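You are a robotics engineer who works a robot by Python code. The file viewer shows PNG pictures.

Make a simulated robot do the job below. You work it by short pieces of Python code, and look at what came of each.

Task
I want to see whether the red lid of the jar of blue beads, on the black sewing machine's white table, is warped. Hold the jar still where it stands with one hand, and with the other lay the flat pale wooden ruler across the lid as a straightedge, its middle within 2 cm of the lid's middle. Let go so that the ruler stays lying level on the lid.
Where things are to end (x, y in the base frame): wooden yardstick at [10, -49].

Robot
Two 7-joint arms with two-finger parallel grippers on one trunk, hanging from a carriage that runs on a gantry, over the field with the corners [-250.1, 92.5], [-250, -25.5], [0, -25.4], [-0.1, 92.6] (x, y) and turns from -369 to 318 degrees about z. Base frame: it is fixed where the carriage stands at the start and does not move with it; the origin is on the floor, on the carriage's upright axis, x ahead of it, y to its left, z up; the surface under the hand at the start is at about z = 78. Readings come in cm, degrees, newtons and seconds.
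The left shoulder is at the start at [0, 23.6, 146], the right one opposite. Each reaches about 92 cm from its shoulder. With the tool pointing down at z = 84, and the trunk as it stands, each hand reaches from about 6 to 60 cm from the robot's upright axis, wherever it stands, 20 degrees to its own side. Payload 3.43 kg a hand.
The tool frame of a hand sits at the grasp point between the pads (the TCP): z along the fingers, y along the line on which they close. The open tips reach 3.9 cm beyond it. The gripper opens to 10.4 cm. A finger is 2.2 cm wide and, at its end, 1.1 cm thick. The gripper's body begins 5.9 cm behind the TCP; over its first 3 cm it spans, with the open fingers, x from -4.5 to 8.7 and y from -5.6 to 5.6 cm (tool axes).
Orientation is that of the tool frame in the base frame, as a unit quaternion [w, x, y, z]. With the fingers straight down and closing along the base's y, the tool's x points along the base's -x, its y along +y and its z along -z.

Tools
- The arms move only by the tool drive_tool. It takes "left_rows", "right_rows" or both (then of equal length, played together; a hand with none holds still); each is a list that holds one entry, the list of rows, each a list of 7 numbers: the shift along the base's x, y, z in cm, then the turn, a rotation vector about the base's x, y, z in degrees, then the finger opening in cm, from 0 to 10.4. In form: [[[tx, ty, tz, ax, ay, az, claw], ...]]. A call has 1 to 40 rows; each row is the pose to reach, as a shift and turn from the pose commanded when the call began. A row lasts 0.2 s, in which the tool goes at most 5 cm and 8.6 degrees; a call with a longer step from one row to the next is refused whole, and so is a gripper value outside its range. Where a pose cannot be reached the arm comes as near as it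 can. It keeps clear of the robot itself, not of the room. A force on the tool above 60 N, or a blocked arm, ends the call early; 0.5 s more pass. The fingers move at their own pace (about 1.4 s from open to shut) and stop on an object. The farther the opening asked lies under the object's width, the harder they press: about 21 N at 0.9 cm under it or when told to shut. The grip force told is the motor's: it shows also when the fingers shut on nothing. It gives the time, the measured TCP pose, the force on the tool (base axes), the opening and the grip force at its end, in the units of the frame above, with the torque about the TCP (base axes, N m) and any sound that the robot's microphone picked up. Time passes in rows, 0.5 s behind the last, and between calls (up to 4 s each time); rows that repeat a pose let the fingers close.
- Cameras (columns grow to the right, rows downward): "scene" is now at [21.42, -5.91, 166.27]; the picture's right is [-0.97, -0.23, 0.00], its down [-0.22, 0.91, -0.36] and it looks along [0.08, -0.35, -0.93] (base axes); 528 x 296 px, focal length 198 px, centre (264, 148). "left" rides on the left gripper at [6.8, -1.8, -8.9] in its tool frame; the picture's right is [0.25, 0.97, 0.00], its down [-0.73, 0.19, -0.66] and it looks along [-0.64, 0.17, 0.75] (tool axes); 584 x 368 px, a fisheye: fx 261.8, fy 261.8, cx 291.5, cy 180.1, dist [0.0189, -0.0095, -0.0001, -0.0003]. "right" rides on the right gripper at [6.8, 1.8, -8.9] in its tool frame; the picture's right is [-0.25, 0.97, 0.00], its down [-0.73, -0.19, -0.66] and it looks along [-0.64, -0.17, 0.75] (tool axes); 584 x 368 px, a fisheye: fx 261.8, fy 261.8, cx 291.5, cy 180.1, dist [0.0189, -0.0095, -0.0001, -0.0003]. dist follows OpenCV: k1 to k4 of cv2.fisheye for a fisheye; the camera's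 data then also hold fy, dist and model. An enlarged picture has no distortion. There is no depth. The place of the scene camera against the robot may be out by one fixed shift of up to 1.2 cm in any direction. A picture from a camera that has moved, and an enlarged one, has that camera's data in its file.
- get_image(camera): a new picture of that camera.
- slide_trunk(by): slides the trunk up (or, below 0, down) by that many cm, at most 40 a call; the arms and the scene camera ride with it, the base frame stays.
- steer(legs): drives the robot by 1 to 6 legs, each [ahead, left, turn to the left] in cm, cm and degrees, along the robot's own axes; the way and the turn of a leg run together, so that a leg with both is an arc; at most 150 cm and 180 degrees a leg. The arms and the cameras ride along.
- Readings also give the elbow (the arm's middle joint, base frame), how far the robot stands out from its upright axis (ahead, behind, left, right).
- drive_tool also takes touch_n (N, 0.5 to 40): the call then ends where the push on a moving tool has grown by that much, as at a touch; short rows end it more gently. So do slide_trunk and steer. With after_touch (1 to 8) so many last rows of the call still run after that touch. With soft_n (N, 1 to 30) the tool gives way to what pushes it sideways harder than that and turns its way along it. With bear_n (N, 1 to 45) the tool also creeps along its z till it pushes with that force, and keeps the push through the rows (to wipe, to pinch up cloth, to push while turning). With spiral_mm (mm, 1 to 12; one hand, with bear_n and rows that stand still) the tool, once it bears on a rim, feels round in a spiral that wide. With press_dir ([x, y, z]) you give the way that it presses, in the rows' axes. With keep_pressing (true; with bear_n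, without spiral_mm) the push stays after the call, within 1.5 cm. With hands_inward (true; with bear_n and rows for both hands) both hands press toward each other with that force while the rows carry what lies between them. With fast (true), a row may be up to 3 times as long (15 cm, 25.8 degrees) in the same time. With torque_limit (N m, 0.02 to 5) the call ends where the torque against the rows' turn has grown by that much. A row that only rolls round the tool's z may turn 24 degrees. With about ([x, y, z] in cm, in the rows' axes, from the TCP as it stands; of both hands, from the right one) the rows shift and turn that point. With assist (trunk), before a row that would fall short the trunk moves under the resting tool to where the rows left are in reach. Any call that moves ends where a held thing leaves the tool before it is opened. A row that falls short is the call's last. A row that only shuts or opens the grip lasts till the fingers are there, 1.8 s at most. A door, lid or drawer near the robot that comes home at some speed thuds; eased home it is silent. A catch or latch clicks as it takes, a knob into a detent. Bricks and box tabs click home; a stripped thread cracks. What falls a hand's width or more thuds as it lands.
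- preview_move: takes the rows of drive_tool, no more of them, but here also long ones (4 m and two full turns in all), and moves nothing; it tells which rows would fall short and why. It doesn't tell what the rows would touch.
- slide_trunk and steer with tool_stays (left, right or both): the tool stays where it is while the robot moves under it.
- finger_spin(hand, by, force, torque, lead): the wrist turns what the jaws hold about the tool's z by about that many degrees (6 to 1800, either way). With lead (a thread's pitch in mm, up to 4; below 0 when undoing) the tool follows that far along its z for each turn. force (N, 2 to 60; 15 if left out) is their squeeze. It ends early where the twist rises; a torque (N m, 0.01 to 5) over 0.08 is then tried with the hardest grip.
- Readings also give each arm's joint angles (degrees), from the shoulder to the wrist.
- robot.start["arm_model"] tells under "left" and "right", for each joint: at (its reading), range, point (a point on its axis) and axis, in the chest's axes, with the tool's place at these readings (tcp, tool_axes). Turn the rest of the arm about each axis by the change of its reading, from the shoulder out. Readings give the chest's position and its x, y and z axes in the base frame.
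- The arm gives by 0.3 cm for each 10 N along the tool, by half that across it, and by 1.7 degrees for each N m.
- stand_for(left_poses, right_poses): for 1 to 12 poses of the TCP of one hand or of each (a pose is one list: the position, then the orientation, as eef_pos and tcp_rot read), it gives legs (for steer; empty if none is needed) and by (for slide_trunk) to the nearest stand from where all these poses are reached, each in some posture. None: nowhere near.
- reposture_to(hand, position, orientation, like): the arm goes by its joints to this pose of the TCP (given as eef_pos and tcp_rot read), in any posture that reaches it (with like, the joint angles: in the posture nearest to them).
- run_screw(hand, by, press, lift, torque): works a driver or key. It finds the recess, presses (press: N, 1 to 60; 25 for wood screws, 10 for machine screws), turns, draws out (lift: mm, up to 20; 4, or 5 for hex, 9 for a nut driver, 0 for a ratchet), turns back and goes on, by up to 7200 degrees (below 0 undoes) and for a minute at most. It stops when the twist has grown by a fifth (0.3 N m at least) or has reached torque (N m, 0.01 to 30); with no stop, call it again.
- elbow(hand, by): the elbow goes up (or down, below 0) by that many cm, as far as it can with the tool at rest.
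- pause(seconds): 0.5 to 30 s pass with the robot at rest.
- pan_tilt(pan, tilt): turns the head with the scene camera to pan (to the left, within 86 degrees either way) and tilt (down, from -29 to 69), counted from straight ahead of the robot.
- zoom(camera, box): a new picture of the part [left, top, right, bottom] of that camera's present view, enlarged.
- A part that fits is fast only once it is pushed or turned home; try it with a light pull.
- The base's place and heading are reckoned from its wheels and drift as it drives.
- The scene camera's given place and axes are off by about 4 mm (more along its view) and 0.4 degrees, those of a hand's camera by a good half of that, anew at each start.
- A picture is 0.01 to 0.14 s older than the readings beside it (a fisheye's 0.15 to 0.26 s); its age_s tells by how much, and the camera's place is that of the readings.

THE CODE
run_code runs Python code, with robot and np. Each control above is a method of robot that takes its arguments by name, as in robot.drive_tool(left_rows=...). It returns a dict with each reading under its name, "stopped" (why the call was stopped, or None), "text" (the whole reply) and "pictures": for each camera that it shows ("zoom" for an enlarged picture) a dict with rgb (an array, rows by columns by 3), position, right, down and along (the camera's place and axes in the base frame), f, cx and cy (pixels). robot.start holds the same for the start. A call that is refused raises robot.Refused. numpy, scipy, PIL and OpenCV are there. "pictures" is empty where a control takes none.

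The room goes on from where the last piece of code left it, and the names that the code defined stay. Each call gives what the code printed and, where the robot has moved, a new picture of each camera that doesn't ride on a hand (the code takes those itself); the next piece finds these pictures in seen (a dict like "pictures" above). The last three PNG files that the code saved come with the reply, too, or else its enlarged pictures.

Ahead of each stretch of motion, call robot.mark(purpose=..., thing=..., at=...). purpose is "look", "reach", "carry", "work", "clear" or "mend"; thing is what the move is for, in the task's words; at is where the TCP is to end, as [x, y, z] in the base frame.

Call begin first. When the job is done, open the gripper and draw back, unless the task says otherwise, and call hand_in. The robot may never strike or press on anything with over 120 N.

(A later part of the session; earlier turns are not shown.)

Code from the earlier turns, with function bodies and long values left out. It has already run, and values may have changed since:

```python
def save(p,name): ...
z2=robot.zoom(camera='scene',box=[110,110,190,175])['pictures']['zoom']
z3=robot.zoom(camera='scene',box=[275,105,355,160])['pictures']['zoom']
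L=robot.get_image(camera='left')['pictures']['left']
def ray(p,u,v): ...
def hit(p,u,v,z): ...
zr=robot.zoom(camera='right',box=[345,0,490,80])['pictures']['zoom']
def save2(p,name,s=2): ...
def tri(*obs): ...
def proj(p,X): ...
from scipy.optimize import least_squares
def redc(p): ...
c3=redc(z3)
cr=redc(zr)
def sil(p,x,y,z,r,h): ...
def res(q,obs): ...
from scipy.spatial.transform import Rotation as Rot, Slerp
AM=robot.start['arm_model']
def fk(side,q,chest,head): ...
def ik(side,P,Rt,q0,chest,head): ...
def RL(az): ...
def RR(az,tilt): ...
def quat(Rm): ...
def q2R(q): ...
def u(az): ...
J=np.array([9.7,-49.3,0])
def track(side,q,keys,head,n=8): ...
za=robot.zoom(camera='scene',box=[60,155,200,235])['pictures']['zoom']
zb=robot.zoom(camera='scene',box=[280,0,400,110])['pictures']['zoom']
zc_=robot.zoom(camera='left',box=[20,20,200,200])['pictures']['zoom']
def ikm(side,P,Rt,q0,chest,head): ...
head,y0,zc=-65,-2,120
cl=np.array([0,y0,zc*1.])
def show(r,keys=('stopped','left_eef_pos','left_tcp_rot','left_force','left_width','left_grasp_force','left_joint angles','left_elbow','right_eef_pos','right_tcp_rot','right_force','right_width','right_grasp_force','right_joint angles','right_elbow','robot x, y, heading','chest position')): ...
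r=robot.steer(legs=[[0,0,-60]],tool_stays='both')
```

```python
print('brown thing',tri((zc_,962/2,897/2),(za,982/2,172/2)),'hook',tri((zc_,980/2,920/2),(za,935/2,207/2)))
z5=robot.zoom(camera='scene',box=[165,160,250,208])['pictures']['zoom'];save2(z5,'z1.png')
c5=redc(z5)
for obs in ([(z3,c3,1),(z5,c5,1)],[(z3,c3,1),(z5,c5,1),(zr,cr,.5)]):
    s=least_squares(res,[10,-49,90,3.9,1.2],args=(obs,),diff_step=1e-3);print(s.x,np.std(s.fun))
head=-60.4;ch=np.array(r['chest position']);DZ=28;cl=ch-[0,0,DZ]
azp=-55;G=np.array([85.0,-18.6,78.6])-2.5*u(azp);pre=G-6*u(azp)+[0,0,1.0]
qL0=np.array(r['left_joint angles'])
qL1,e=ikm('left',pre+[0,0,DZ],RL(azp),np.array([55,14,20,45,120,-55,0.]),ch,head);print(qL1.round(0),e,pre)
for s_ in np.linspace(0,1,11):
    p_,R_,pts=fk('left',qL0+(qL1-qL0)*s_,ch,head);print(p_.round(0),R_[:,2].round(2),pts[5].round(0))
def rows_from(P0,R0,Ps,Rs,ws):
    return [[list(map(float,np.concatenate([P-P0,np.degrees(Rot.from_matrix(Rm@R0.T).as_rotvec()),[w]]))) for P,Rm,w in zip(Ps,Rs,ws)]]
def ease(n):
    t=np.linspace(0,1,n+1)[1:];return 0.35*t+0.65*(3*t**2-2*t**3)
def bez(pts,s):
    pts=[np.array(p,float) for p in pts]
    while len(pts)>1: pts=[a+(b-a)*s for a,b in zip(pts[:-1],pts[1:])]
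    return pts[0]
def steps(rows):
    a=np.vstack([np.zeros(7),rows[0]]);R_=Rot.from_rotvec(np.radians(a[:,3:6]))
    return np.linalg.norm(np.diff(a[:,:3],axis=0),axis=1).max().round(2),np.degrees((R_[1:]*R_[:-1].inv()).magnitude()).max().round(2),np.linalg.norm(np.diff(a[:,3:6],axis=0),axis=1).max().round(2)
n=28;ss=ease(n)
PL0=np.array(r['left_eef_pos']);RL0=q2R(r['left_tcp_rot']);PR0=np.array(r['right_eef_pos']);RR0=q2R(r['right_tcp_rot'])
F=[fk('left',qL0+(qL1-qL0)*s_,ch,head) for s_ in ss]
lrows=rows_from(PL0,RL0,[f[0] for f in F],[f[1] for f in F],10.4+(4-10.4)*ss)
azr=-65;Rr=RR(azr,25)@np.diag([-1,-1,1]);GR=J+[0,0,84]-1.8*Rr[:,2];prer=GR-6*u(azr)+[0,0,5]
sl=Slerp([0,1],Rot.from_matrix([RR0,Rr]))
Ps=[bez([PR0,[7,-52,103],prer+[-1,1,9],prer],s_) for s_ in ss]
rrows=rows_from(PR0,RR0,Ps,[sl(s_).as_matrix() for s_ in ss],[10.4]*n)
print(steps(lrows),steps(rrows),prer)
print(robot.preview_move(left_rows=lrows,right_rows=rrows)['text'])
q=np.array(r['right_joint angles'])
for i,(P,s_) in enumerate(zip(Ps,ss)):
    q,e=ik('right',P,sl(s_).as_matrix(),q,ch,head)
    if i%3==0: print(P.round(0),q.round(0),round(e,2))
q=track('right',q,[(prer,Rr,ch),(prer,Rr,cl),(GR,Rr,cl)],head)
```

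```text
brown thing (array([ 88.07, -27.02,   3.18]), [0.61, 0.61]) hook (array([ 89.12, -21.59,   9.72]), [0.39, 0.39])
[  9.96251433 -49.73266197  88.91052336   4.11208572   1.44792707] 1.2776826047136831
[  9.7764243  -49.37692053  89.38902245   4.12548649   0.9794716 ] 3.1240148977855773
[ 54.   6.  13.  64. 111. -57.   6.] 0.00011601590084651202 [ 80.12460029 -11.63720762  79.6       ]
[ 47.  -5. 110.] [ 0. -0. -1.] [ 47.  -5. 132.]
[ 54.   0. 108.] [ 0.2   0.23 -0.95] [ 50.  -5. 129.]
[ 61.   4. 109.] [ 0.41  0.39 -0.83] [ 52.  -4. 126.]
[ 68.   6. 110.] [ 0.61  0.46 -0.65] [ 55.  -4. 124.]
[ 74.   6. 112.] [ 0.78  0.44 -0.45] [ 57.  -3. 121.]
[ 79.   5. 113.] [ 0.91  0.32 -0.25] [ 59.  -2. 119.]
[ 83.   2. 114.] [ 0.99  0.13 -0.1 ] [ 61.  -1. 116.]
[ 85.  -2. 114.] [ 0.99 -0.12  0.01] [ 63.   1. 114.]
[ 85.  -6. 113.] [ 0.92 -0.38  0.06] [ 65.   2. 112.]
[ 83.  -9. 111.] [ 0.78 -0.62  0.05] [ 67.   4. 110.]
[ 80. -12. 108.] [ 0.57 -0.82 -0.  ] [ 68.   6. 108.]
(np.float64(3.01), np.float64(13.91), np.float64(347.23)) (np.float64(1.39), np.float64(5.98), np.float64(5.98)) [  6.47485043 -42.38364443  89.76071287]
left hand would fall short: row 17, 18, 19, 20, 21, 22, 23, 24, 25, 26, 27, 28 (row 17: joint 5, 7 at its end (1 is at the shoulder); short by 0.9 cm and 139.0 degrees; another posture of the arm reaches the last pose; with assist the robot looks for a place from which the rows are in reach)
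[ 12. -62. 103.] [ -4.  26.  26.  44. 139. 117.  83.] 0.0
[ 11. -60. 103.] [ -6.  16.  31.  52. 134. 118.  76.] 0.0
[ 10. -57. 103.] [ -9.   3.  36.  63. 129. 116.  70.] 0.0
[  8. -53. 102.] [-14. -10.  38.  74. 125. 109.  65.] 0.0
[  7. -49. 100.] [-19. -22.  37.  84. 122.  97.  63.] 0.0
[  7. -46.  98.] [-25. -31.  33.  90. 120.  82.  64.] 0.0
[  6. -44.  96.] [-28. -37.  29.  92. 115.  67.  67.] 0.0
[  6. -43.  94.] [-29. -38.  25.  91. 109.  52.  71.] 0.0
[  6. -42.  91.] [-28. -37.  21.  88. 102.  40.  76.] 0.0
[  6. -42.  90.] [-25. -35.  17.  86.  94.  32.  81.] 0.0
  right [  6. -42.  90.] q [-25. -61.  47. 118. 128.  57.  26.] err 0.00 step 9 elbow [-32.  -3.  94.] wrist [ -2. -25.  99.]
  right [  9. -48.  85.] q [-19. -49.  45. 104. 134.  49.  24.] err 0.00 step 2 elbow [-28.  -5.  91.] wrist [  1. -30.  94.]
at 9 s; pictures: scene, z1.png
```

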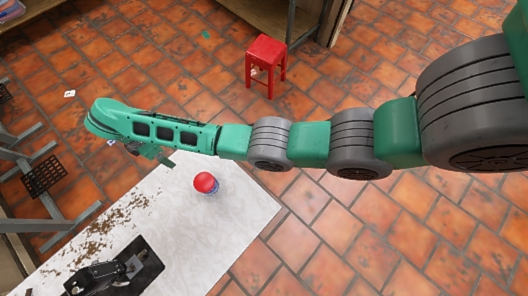

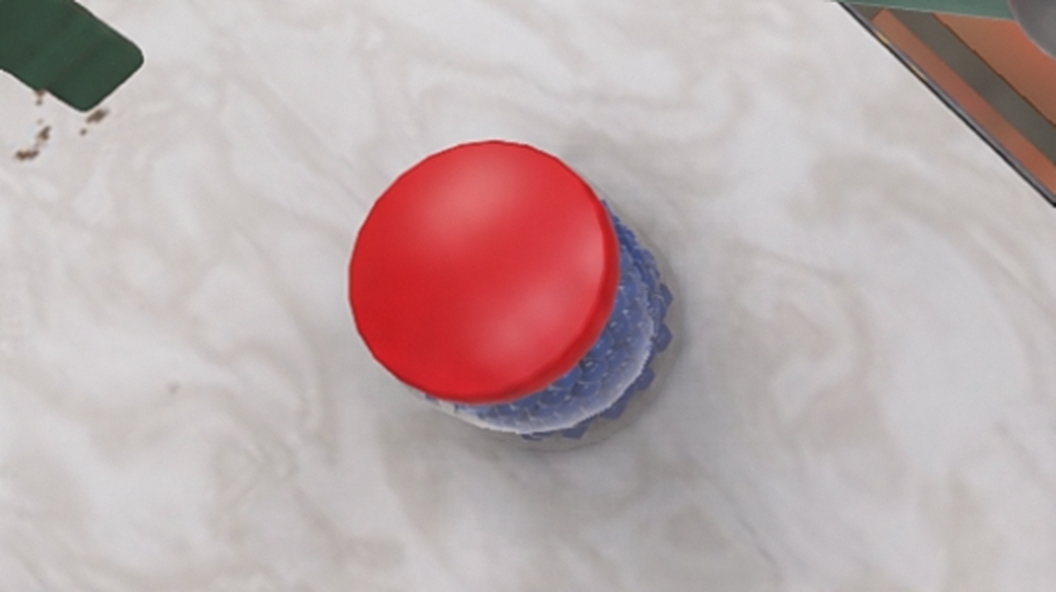

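```python
print('jar foot radius',[np.linalg.norm(hit(z5,a/2,b/2,78)[:2]-[9.96,-49.73]).round(2) for a,b in [(683,330),(560,449),(640,410)]])
pre=G-9*u(azp)+[0,0,1.5]
qL1,e=ikm('left',pre+[0,0,DZ],RL(azp),qL1,ch,head)
robot.mark(purpose='reach',thing='wooden ruler',at=list(map(float,G)))
r=robot.reposture_to(hand='left',position=list(map(float,pre+[0,0,DZ])),orientation=list(map(float,quat(RL(azp)))),like=list(map(float,qL1)));show(r)
L1=robot.get_image(camera='left')['pictures']['left']
if not r['stopped']:
    prer=GR-6*u(azr)+[0,0,5]
    robot.mark(purpose='reach',thing='jar of blue beads',at=list(map(float,prer)))
    r=robot.drive_tool(right_rows=rrows);show(r)
R1=robot.get_image(camera='right')['pictures']['right']
save2(L1,'L.png');save2(R1,'R.png')
```

```text
jar foot radius [np.float64(4.17), np.float64(4.28), np.float64(4.09)]
time_s: 14.4
left_eef_pos: [78.37, -9.17, 108.06]
left_tcp_rot: [-0.212, 0.213, -0.672, 0.677]
left_force: [-0.6, 0.0, 0.1]
left_torque: [0.0, -0.03, -0.01]
left_width: 10.4
left_grasp_force: 0.0
left_joint angles: [56.3, 2.3, 12.8, 70.0, 110.2, -59.7, 9.7]
left_elbow: [29.37, 11.16, 114.86]
right_eef_pos: [12.43, -62.79, 103.13]
right_tcp_rot: [-0.001, 0.005, 1.0, 0.001]
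right_force: [-1.1, 0.6, 0.6]
right_torque: [0.0, -0.02, 0.01]
right_width: 10.4
right_grasp_force: 0.0
right_joint angles: [-3.3, 29.0, 24.7, 41.1, 141.0, 116.6, 84.5]
right_elbow: [-8.02, -30.87, 124.87]
trunk travel left (down, up): [-47.3, 16.7]
robot x, y, heading: [-0.1, 0.02, -60.4]
stands out: [67.1, 9.8, 67.5, 31.1]
chest position: [-0.11, -0.07, 145.73]
chest axes: [[0.4936, -0.8697, 0.0], [0.8697, 0.4936, -0.0001], [0.0001, 0.0, 1.0]]
head pan, tilt: [-76.5, 68.8]
time_s: 20.5
left_eef_pos: [78.39, -9.18, 108.08]
left_tcp_rot: [-0.211, 0.214, -0.672, 0.677]
left_force: [0.1, -1.0, -0.8]
left_torque: [0.01, 0.01, 0.01]
left_width: 10.4
left_grasp_force: 0.1
left_joint angles: [56.3, 2.4, 12.8, 70.0, 110.2, -59.7, 9.8]
left_elbow: [29.37, 11.16, 114.86]
right_eef_pos: [6.57, -42.27, 89.69]
right_tcp_rot: [0.289, 0.711, -0.454, 0.453]
right_force: [-0.9, 0.2, -0.3]
right_torque: [0.06, -0.02, -0.01]
right_width: 10.4
right_grasp_force: 0.0
right_joint angles: [-25.6, -35.7, 18.1, 85.9, 94.7, 32.4, 81.0]
right_elbow: [-29.27, -5.47, 116.31]
right joints allow a turn about the tool's z of: [90.0, -290.0]
trunk travel left (down, up): [-47.3, 16.7]
robot x, y, heading: [-0.1, 0.02, -60.4]
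stands out: [50.8, 17.5, 67.5, 35.5]
chest position: [-0.1, -0.08, 145.73]
chest axes: [[0.4936, -0.8697, 0.0001], [0.8697, 0.4936, 0.0], [-0.0001, 0.0, 1.0]]
head pan, tilt: [-76.5, 68.8]
at 21 s; pictures: scene, L.png, R.png
```

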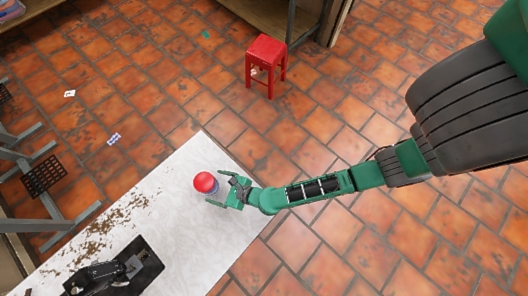

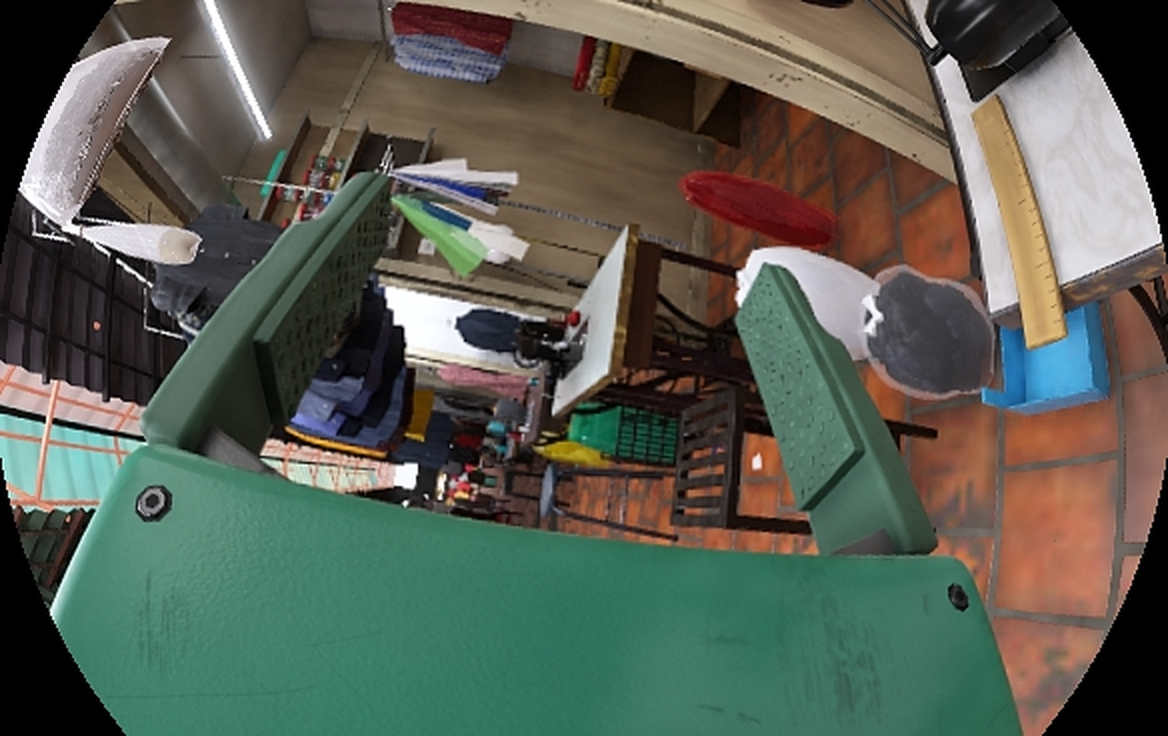

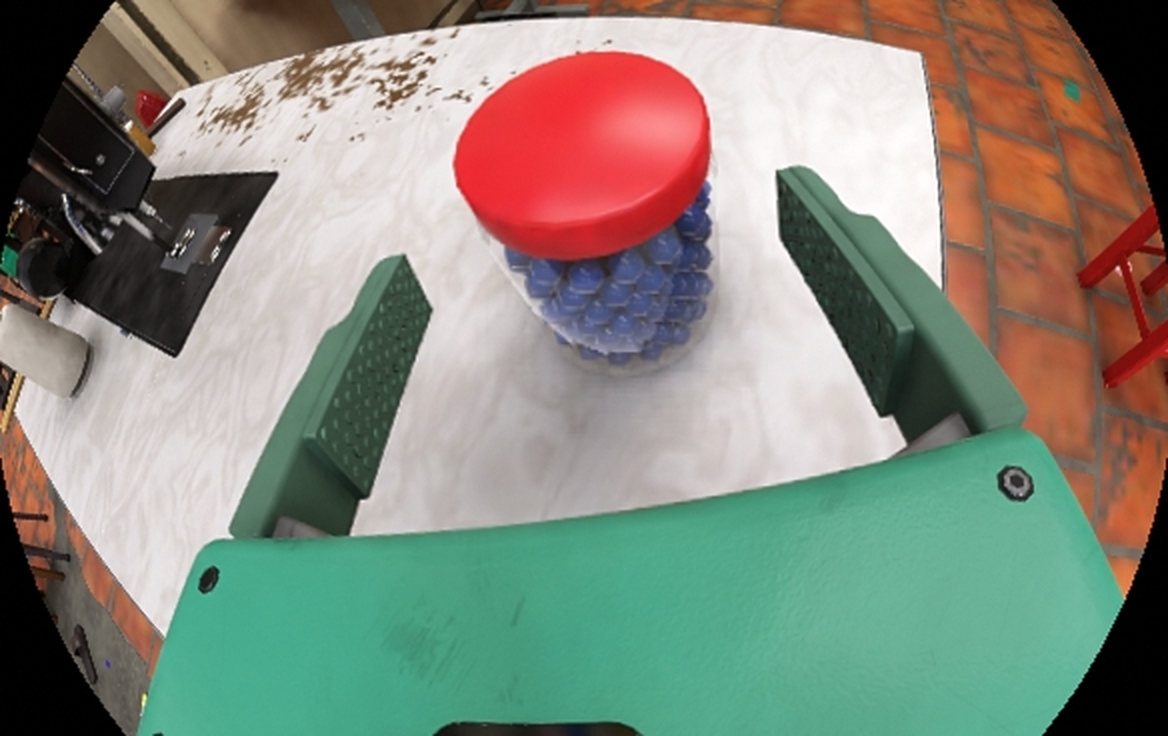

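```python
zl1=robot.zoom(camera='left',box=[480,105,560,185])['pictures']['zoom'];save2(zl1,'z1.png')
zl1b=robot.zoom(camera='left',box=[445,40,584,180])['pictures']['zoom']
print([hit(L1,a/2,b/2,78.8).round(2) for a,b in [(1028,348),(1066,336),(973,113),(997,97)]])
robot.mark(purpose='reach',thing='wooden ruler',at=list(map(float,G)))
r=robot.slide_trunk(by=-27.5,tool_stays='right');show(r)
L2=robot.get_image(camera='left')['pictures']['left'];save2(L2,'L.png')
c=proj(L2,[85,-19,78.6])[0];print(c)
zl2=robot.zoom(camera='left',box=[int(c[0]-55),int(c[1]-55),int(c[0]+55),int(c[1]+55)])['pictures']['zoom'];save2(zl2,'z2.png')
```

```text
[array([ 85.42, -16.93,  78.8 ]), array([ 82.37, -16.92,  78.8 ]), array([ 86.01, -36.65,  78.8 ]), array([ 83.22, -36.43,  78.8 ])]
time_s: 26.5
left_eef_pos: [78.44, -9.23, 80.6]
left_tcp_rot: [-0.211, 0.214, -0.672, 0.677]
left_force: [-0.9, -0.1, -0.7]
left_torque: [0.01, -0.02, 0.01]
left_width: 10.4
left_grasp_force: 0.0
left_joint angles: [56.3, 6.7, 3.7, 74.4, 110.4, -59.7, 9.5]
left_elbow: [28.83, 10.72, 87.71]
right_eef_pos: [6.56, -42.36, 89.76]
right_tcp_rot: [0.29, 0.711, -0.454, 0.452]
right_force: [0.2, 0.3, 0.2]
right_torque: [0.0, -0.02, 0.01]
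right_width: 10.4
right_grasp_force: 0.1
right_joint angles: [-25.6, -59.6, 44.2, 118.2, 127.3, 55.9, 26.5]
right_elbow: [-32.64, -3.31, 94.34]
trunk travel left (down, up): [-19.8, 44.2]
robot x, y, heading: [-0.1, 0.02, -60.4]
stands out: [50.7, 21.3, 67.5, 37.4]
chest position: [0.02, -0.02, 118.96]
chest axes: [[0.4936, -0.8697, 0.0], [0.8697, 0.4936, 0.0], [0.0, 0.0, 1.0]]
head pan, tilt: [-76.5, 68.8]
[315.71150662  81.35139683]
at 27 s; pictures: scene, z1.png, L.png, z2.png
```

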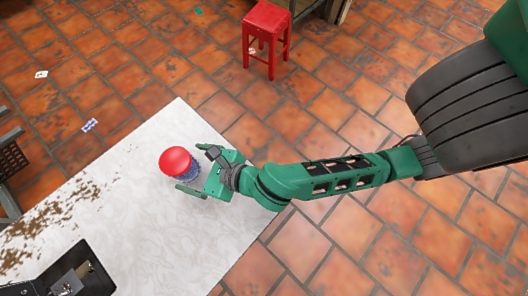

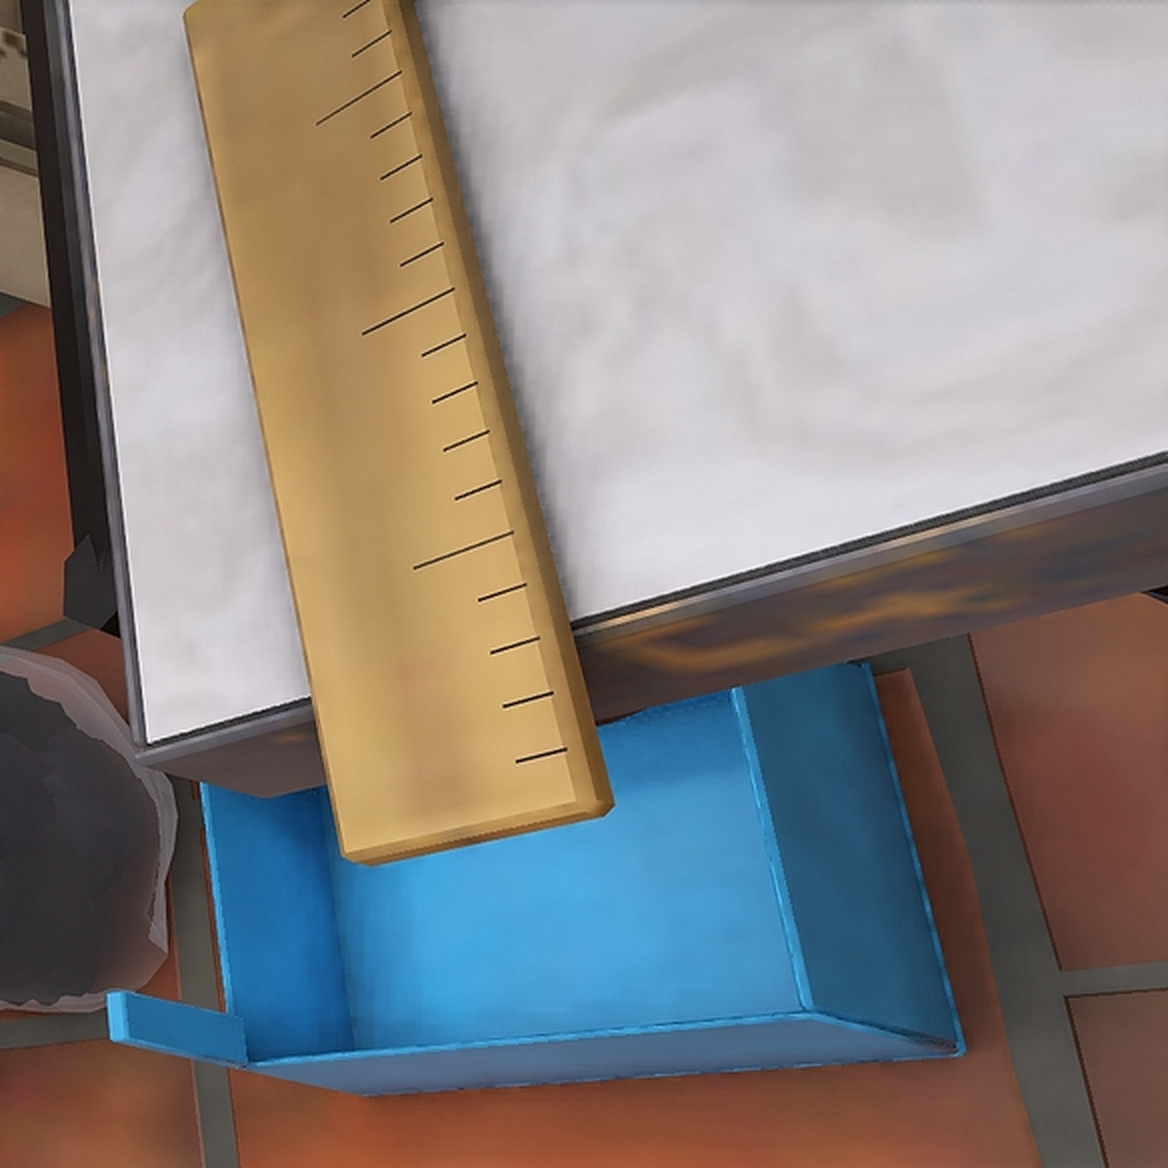

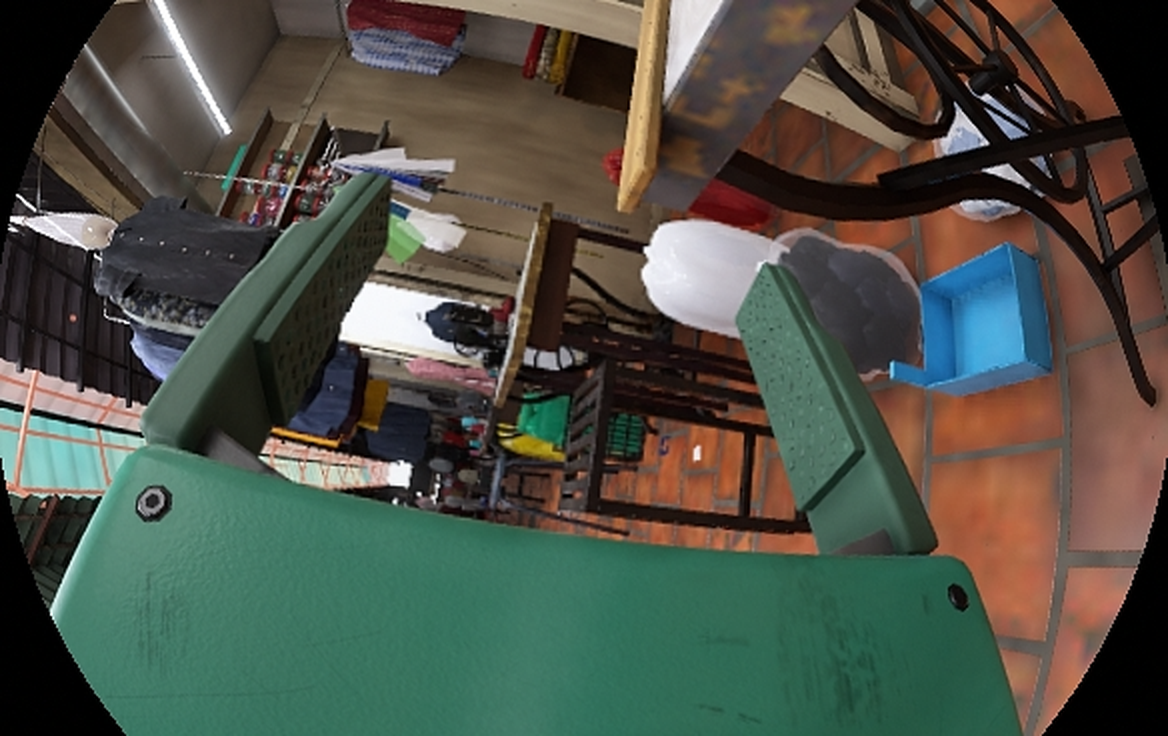

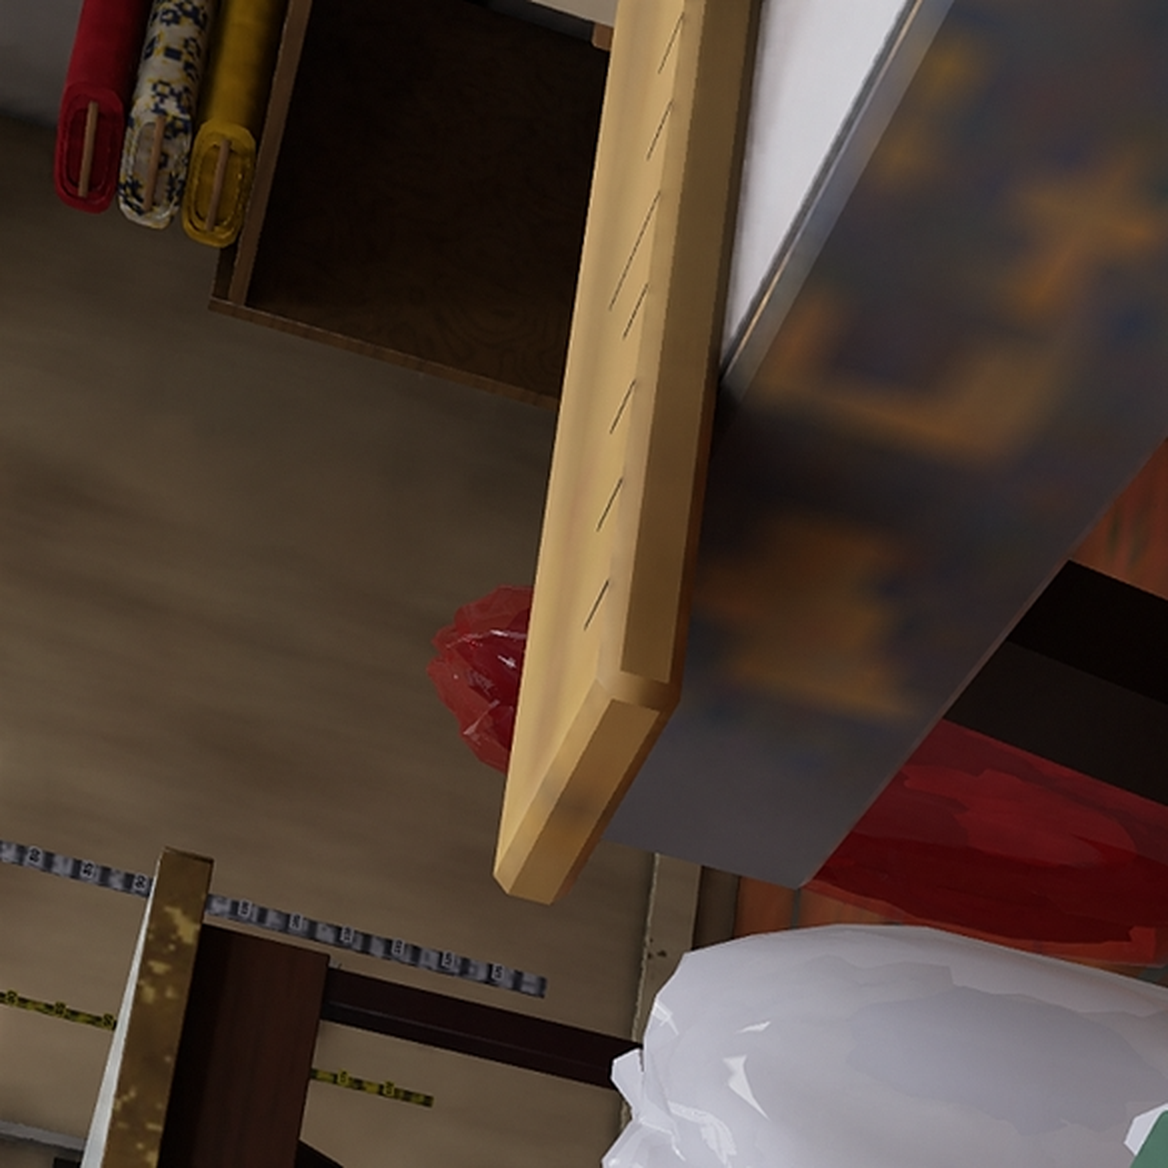

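```python
prs={'t1 in':((516,762),(585,629)),'t1 out':((567,749),(608,581)),'t2 in':((503,706),(598,530)),'t5 in':((414,568),(610,308)),'t5 out':((513,533),(659,194)),'t7 in':((444,451),(659,73)),'corner near':((574,802),(598,680)),'corner far':((343,850),(495,873))}
for k,(a,b) in prs.items(): print(k,tri((zl1,a[0]/2,a[1]/2),(zl2,b[0]/2,b[1]/2)))
zt=tri((zl1,516/2,762/2),(zl2,585/2,629/2))[0][2]
def hitp(p,u_,v_,n,d0):
    o,d=ray(p,u_,v_);n=np.array(n,float);return o+d*(d0-o@n)/(d@n)
cn=tri((zl1,574/2,802/2),(zl2,598/2,680/2))[0]
print('side',[hitp(zl2,a/2,b/2,[1,0,0],cn[0]-.1).round(2) for a,b in [(620,671),(669,682),(681,690)]])
print('edge',[hit(zl1,a/2,b/2,zt-.8).round(2) for a,b in [(140,760),(580,640),(1160,475)]])
print('ruler',[hit(zl1,a/2,b/2,zt).round(2) for a,b in [(186,12),(343,850),(574,802),(362,334),(317,125)]])
# finger tips in the tool frame
def tool(rr,side): return np.array(rr[side+'_eef_pos']),q2R(rr[side+'_tcp_rot'])
P,Rm=tool(r,'left')
for (a,b),yy in [((390,177),-5.2),((388,243),-5.2),((764,264),5.2),((737,320),5.2),((268,341),-5.2),((855,457),5.2),((803,508),5.2)]:
    X=hitp(L2,a/2,b/2,Rm[:,1],(P+yy*Rm[:,1])@Rm[:,1]);print((Rm.T@(X-P)).round(2))
R2=robot.get_image(camera='right')['pictures']['right']
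zr2=robot.zoom(camera='right',box=[205,15,385,195])['pictures']['zoom'];save2(zr2,'z1.png')
z6=robot.zoom(camera='scene',box=[140,130,250,210])['pictures']['zoom'];save2(z6,'z2.png')
cr2=redc(zr2);c6=redc(z6)
for obs in ([(zr2,cr2,1),(zr,cr,1)],[(zr2,cr2,1),(z6,c6,1)],[(zr2,cr2,1),(z5,c5,1),(z6,c6,1),(zr,cr,1)]):
    s=least_squares(res,[10,-49,89.3,4.1,1.4],args=(obs,),diff_step=1e-3);print(s.x,np.std(s.fun))
```

```text
t1 in (array([ 83.24, -17.97,  78.82]), [0.01, 0.01])
t1 out (array([ 82.65, -17.99,  78.83]), [0.01, 0.01])
t2 in (array([ 83.28, -18.98,  78.82]), [0.02, 0.02])
t5 in (array([ 84.08, -21.94,  78.83]), [0.01, 0.01])
t5 out (array([ 82.81, -21.97,  78.82]), [0.01, 0.01])
t7 in (array([ 83.45, -23.94,  78.83]), [0.01, 0.01])
corner near (array([ 82.69, -17.12,  78.78]), [0.0, 0.0])
corner far (array([ 85.6 , -17.07,  78.79]), [0.01, 0.01])
side [array([ 82.59, -17.17,  78.64]), array([ 82.59, -17.19,  78.24]), array([ 82.59, -17.15,  78.13])]
edge [array([ 89.09, -20.16,  78.02]), array([ 82.66, -20.13,  78.02]), array([ 77.38, -20.21,  78.02])]
ruler [array([ 86.25, -36.6 ,  78.82]), array([ 85.57, -17.07,  78.82]), array([ 82.67, -17.11,  78.82]), array([ 84.27, -26.95,  78.82]), array([ 84.44, -31.92,  78.82])]
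[ 1.41 -5.2   2.88]
[-0.63 -5.2   3.1 ]
[1.01 5.2  3.69]
[-1.01  5.2   3.58]
[ 1.45 -5.2  -3.55]
[ 1.    5.2  -3.35]
[-0.91  5.2  -3.25]
[  9.39516549 -49.12382562  89.01241956   3.97925193   1.55402055] 4.528482786075102
[ 10.03285002 -50.45902061  87.7383708    4.4257165    1.71943801] 2.662358532903962
[  9.4995336  -49.22745236  88.95873174   4.06874392   1.39921081] 7.360760738023607
at 27 s; pictures: z1.png, z2.png
```

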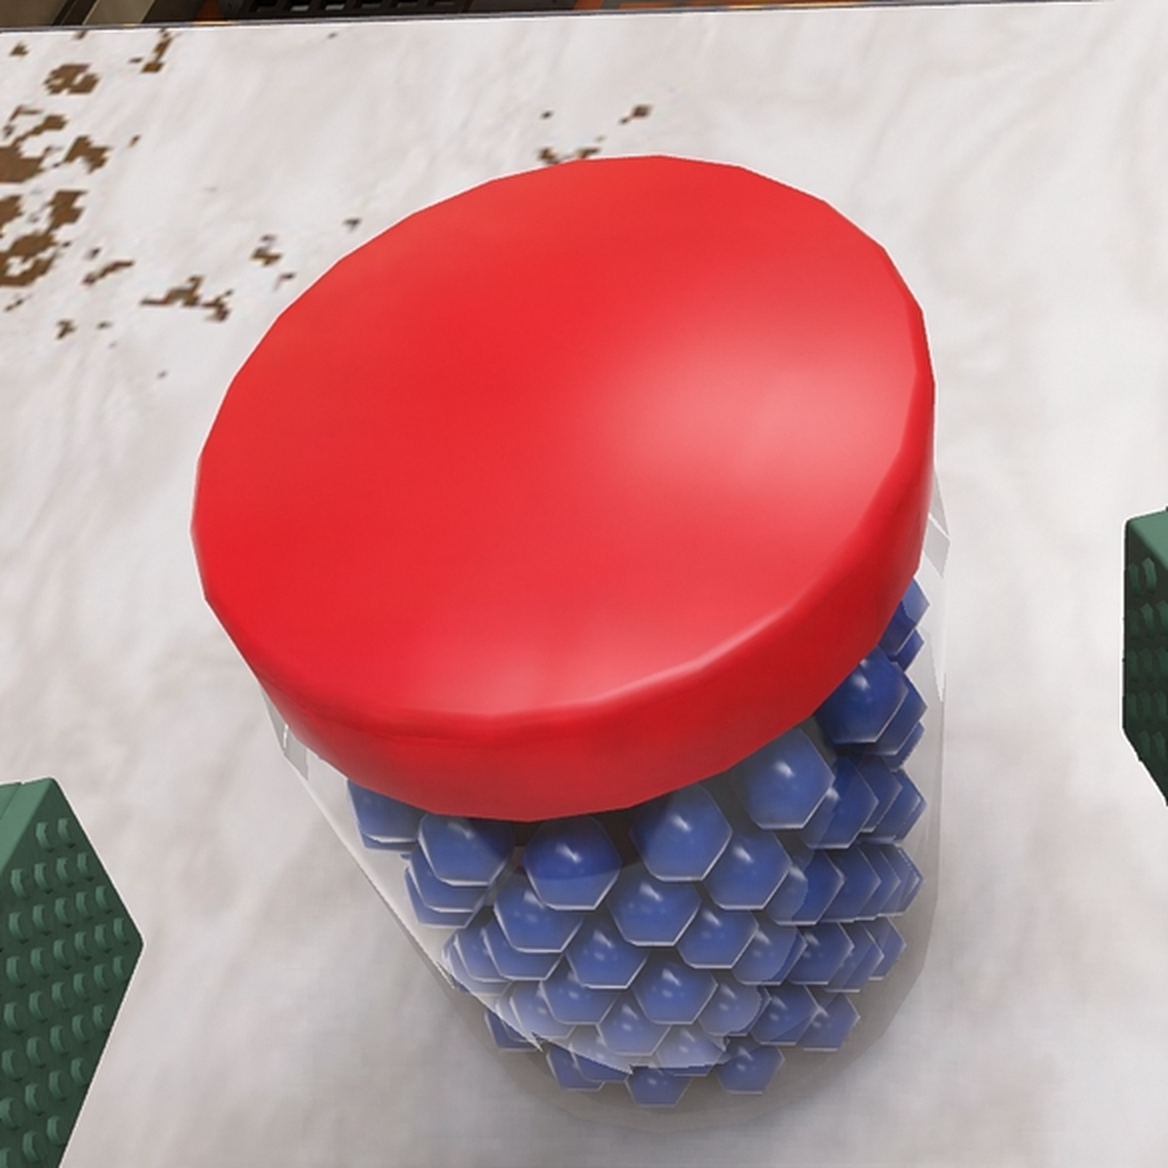

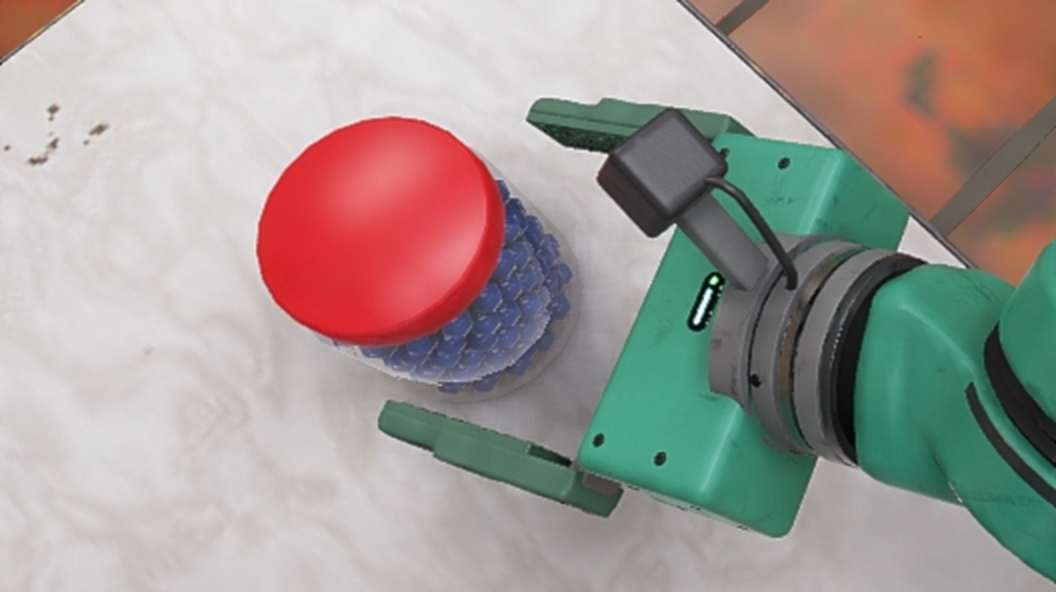

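```python
cmd={'left':[np.array(r['left_eef_pos']),q2R(r['left_tcp_rot']),10.4],'right':[np.array(r['right_eef_pos']),q2R(r['right_tcp_rot']),10.4]}
def plan(side,ctrl,R1=None,w1=None,n=10,wfrac=1.0):
    P0,R0,w0=cmd[side];R1=R0 if R1 is None else R1;w1=w0 if w1 is None else w1
    ss=ease(n);sl=Slerp([0,1],Rot.from_matrix([R0,R1]))
    ws=[w0+(w1-w0)*min(1,(i+1)/n/wfrac) for i in range(n)]
    return rows_from(P0,R0,[bez([P0]+list(ctrl),s_) for s_ in ss],[sl(min(1,s_)).as_matrix() for s_ in ss],ws),[np.array(ctrl[-1],float),R1,w1]
G=np.array([82.72,-15.96,78.45])
rows,end=plan('left',[G-5.5*u(azp),G-3*u(azp),G],RL(azp),3.0,n=10,wfrac=.8)
robot.mark(purpose='reach',thing='wooden ruler',at=list(map(float,G)))
r=robot.drive_tool(left_rows=rows,touch_n=5);show(r);cmd['left']=end
L3=robot.get_image(camera='left')['pictures']['left'];save2(L3,'L.png')
c=proj(L3,[84,-18.5,78.4])[0]
zl3=robot.zoom(camera='left',box=[int(c[0]-70),int(c[1]-70),int(c[0]+70),int(c[1]+70)])['pictures']['zoom'];save2(zl3,'z2.png')
```

```text
time_s: 30.3
left_eef_pos: [82.61, -15.89, 78.53]
left_tcp_rot: [0.213, -0.21, 0.678, -0.672]
left_force: [0.5, 0.4, 0.5]
left_torque: [-0.01, -0.01, -0.02]
left_width: 3.01
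left_grasp_force: 0.0
left_joint angles: [49.2, 20.6, -0.5, 58.1, 115.5, -52.5, -3.1]
left_elbow: [35.04, 8.73, 90.09]
right_eef_pos: [6.59, -42.36, 89.74]
right_tcp_rot: [0.289, 0.711, -0.454, 0.453]
right_force: [0.5, -0.7, -0.5]
right_torque: [-0.03, 0.0, 0.06]
right_width: 10.4
right_grasp_force: 0.1
right_joint angles: [-25.6, -59.6, 44.1, 118.2, 127.2, 55.9, 26.6]
right_elbow: [-32.64, -3.31, 94.34]
left joints allow a turn about the tool's z of: [170.0, -180.0]
trunk travel left (down, up): [-20.3, 43.7]
robot x, y, heading: [-0.1, 0.02, -60.4]
stands out: [57.3, 21.2, 68.0, 37.4]
chest position: [0.04, -0.03, 118.96]
chest axes: [[0.4936, -0.8697, 0.0002], [0.8697, 0.4936, 0.0002], [-0.0002, 0.0001, 1.0]]
head pan, tilt: [-76.5, 68.8]
at 30 s; pictures: scene, L.png, z2.png
```

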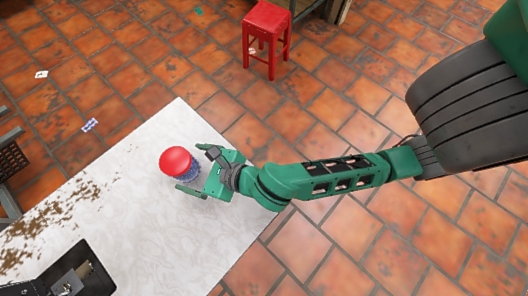

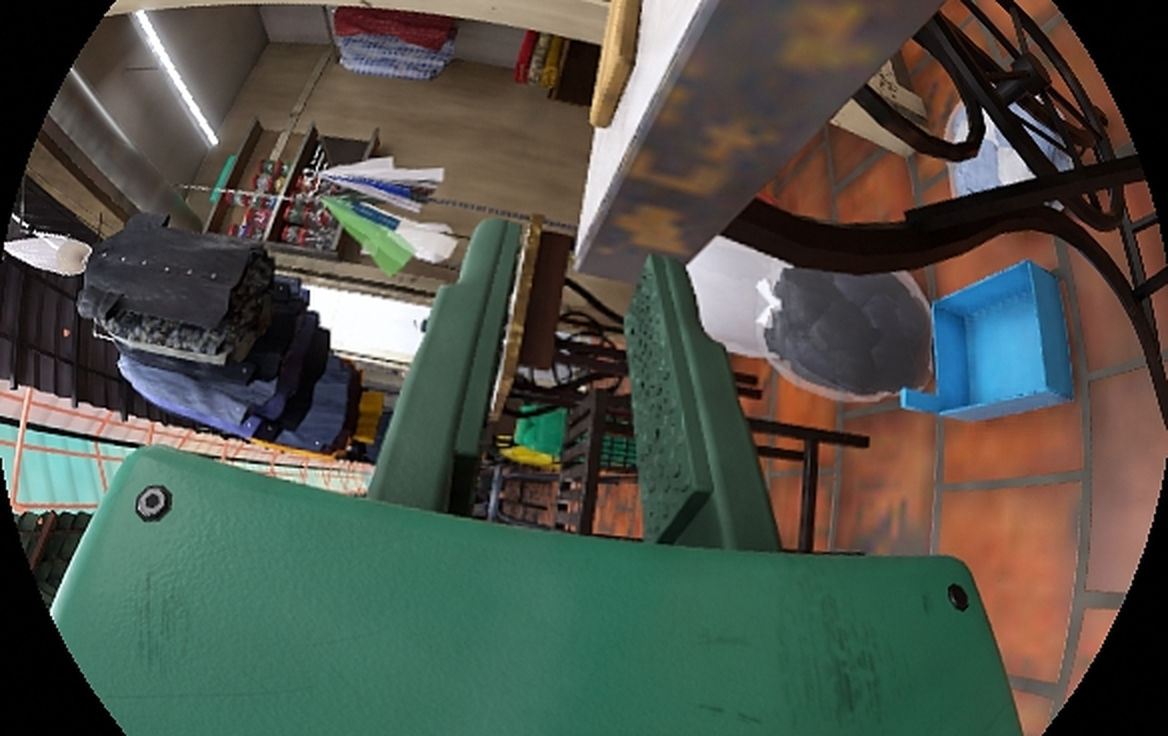

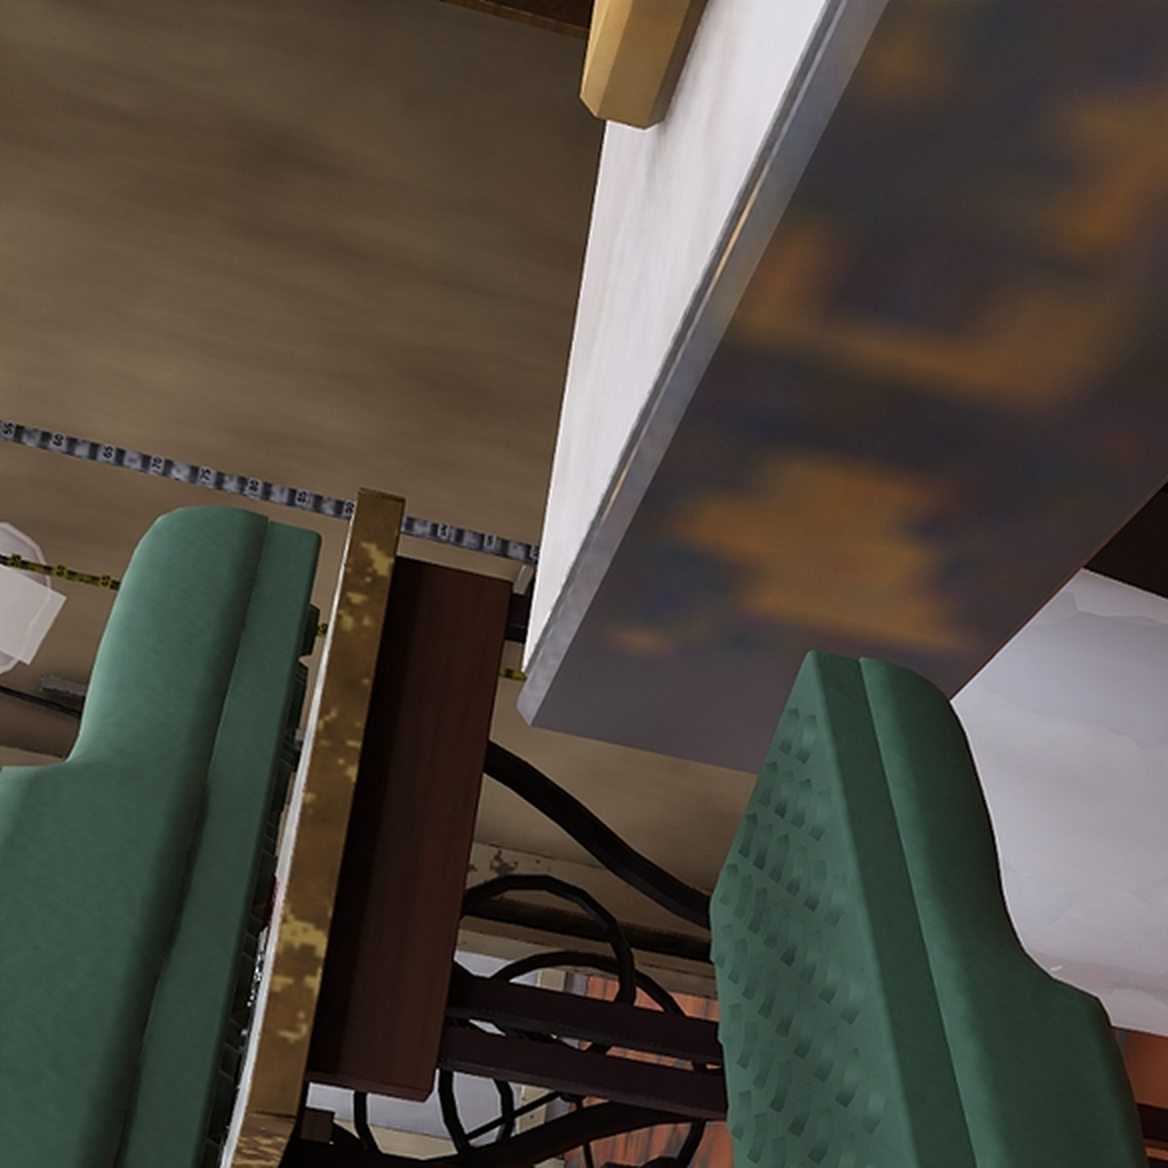

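```python
zl4=robot.zoom(camera='left',box=[265,0,355,90])['pictures']['zoom'];save2(zl4,'z1.png')
robot.mark(purpose='look',thing='wooden ruler',at=list(map(float,G)))
r=robot.pan_tilt(pan=30,tilt=55);print(r['stopped'],r['time_s'],r['head pan, tilt'])
sc=robot.get_image(camera='scene')['pictures']['scene'];print(sc['position'])
c=proj(sc,[84,-29,78.4])[0];print(c,proj(sc,[9.6,-49.3,89]))
z7=robot.zoom(camera='scene',box=[int(c[0]-62),int(c[1]-35),int(c[0]+62),int(c[1]+35)])['pictures']['zoom'];save2(z7,'z2.png')
```

```text
None 32.5 [29.9, 55.0]
[ 16.74 -21.45 140.94]
[200.7309047  114.40189727] [[380.39617592 246.13702634]]
at 33 s; pictures: scene, z1.png, z2.png
```

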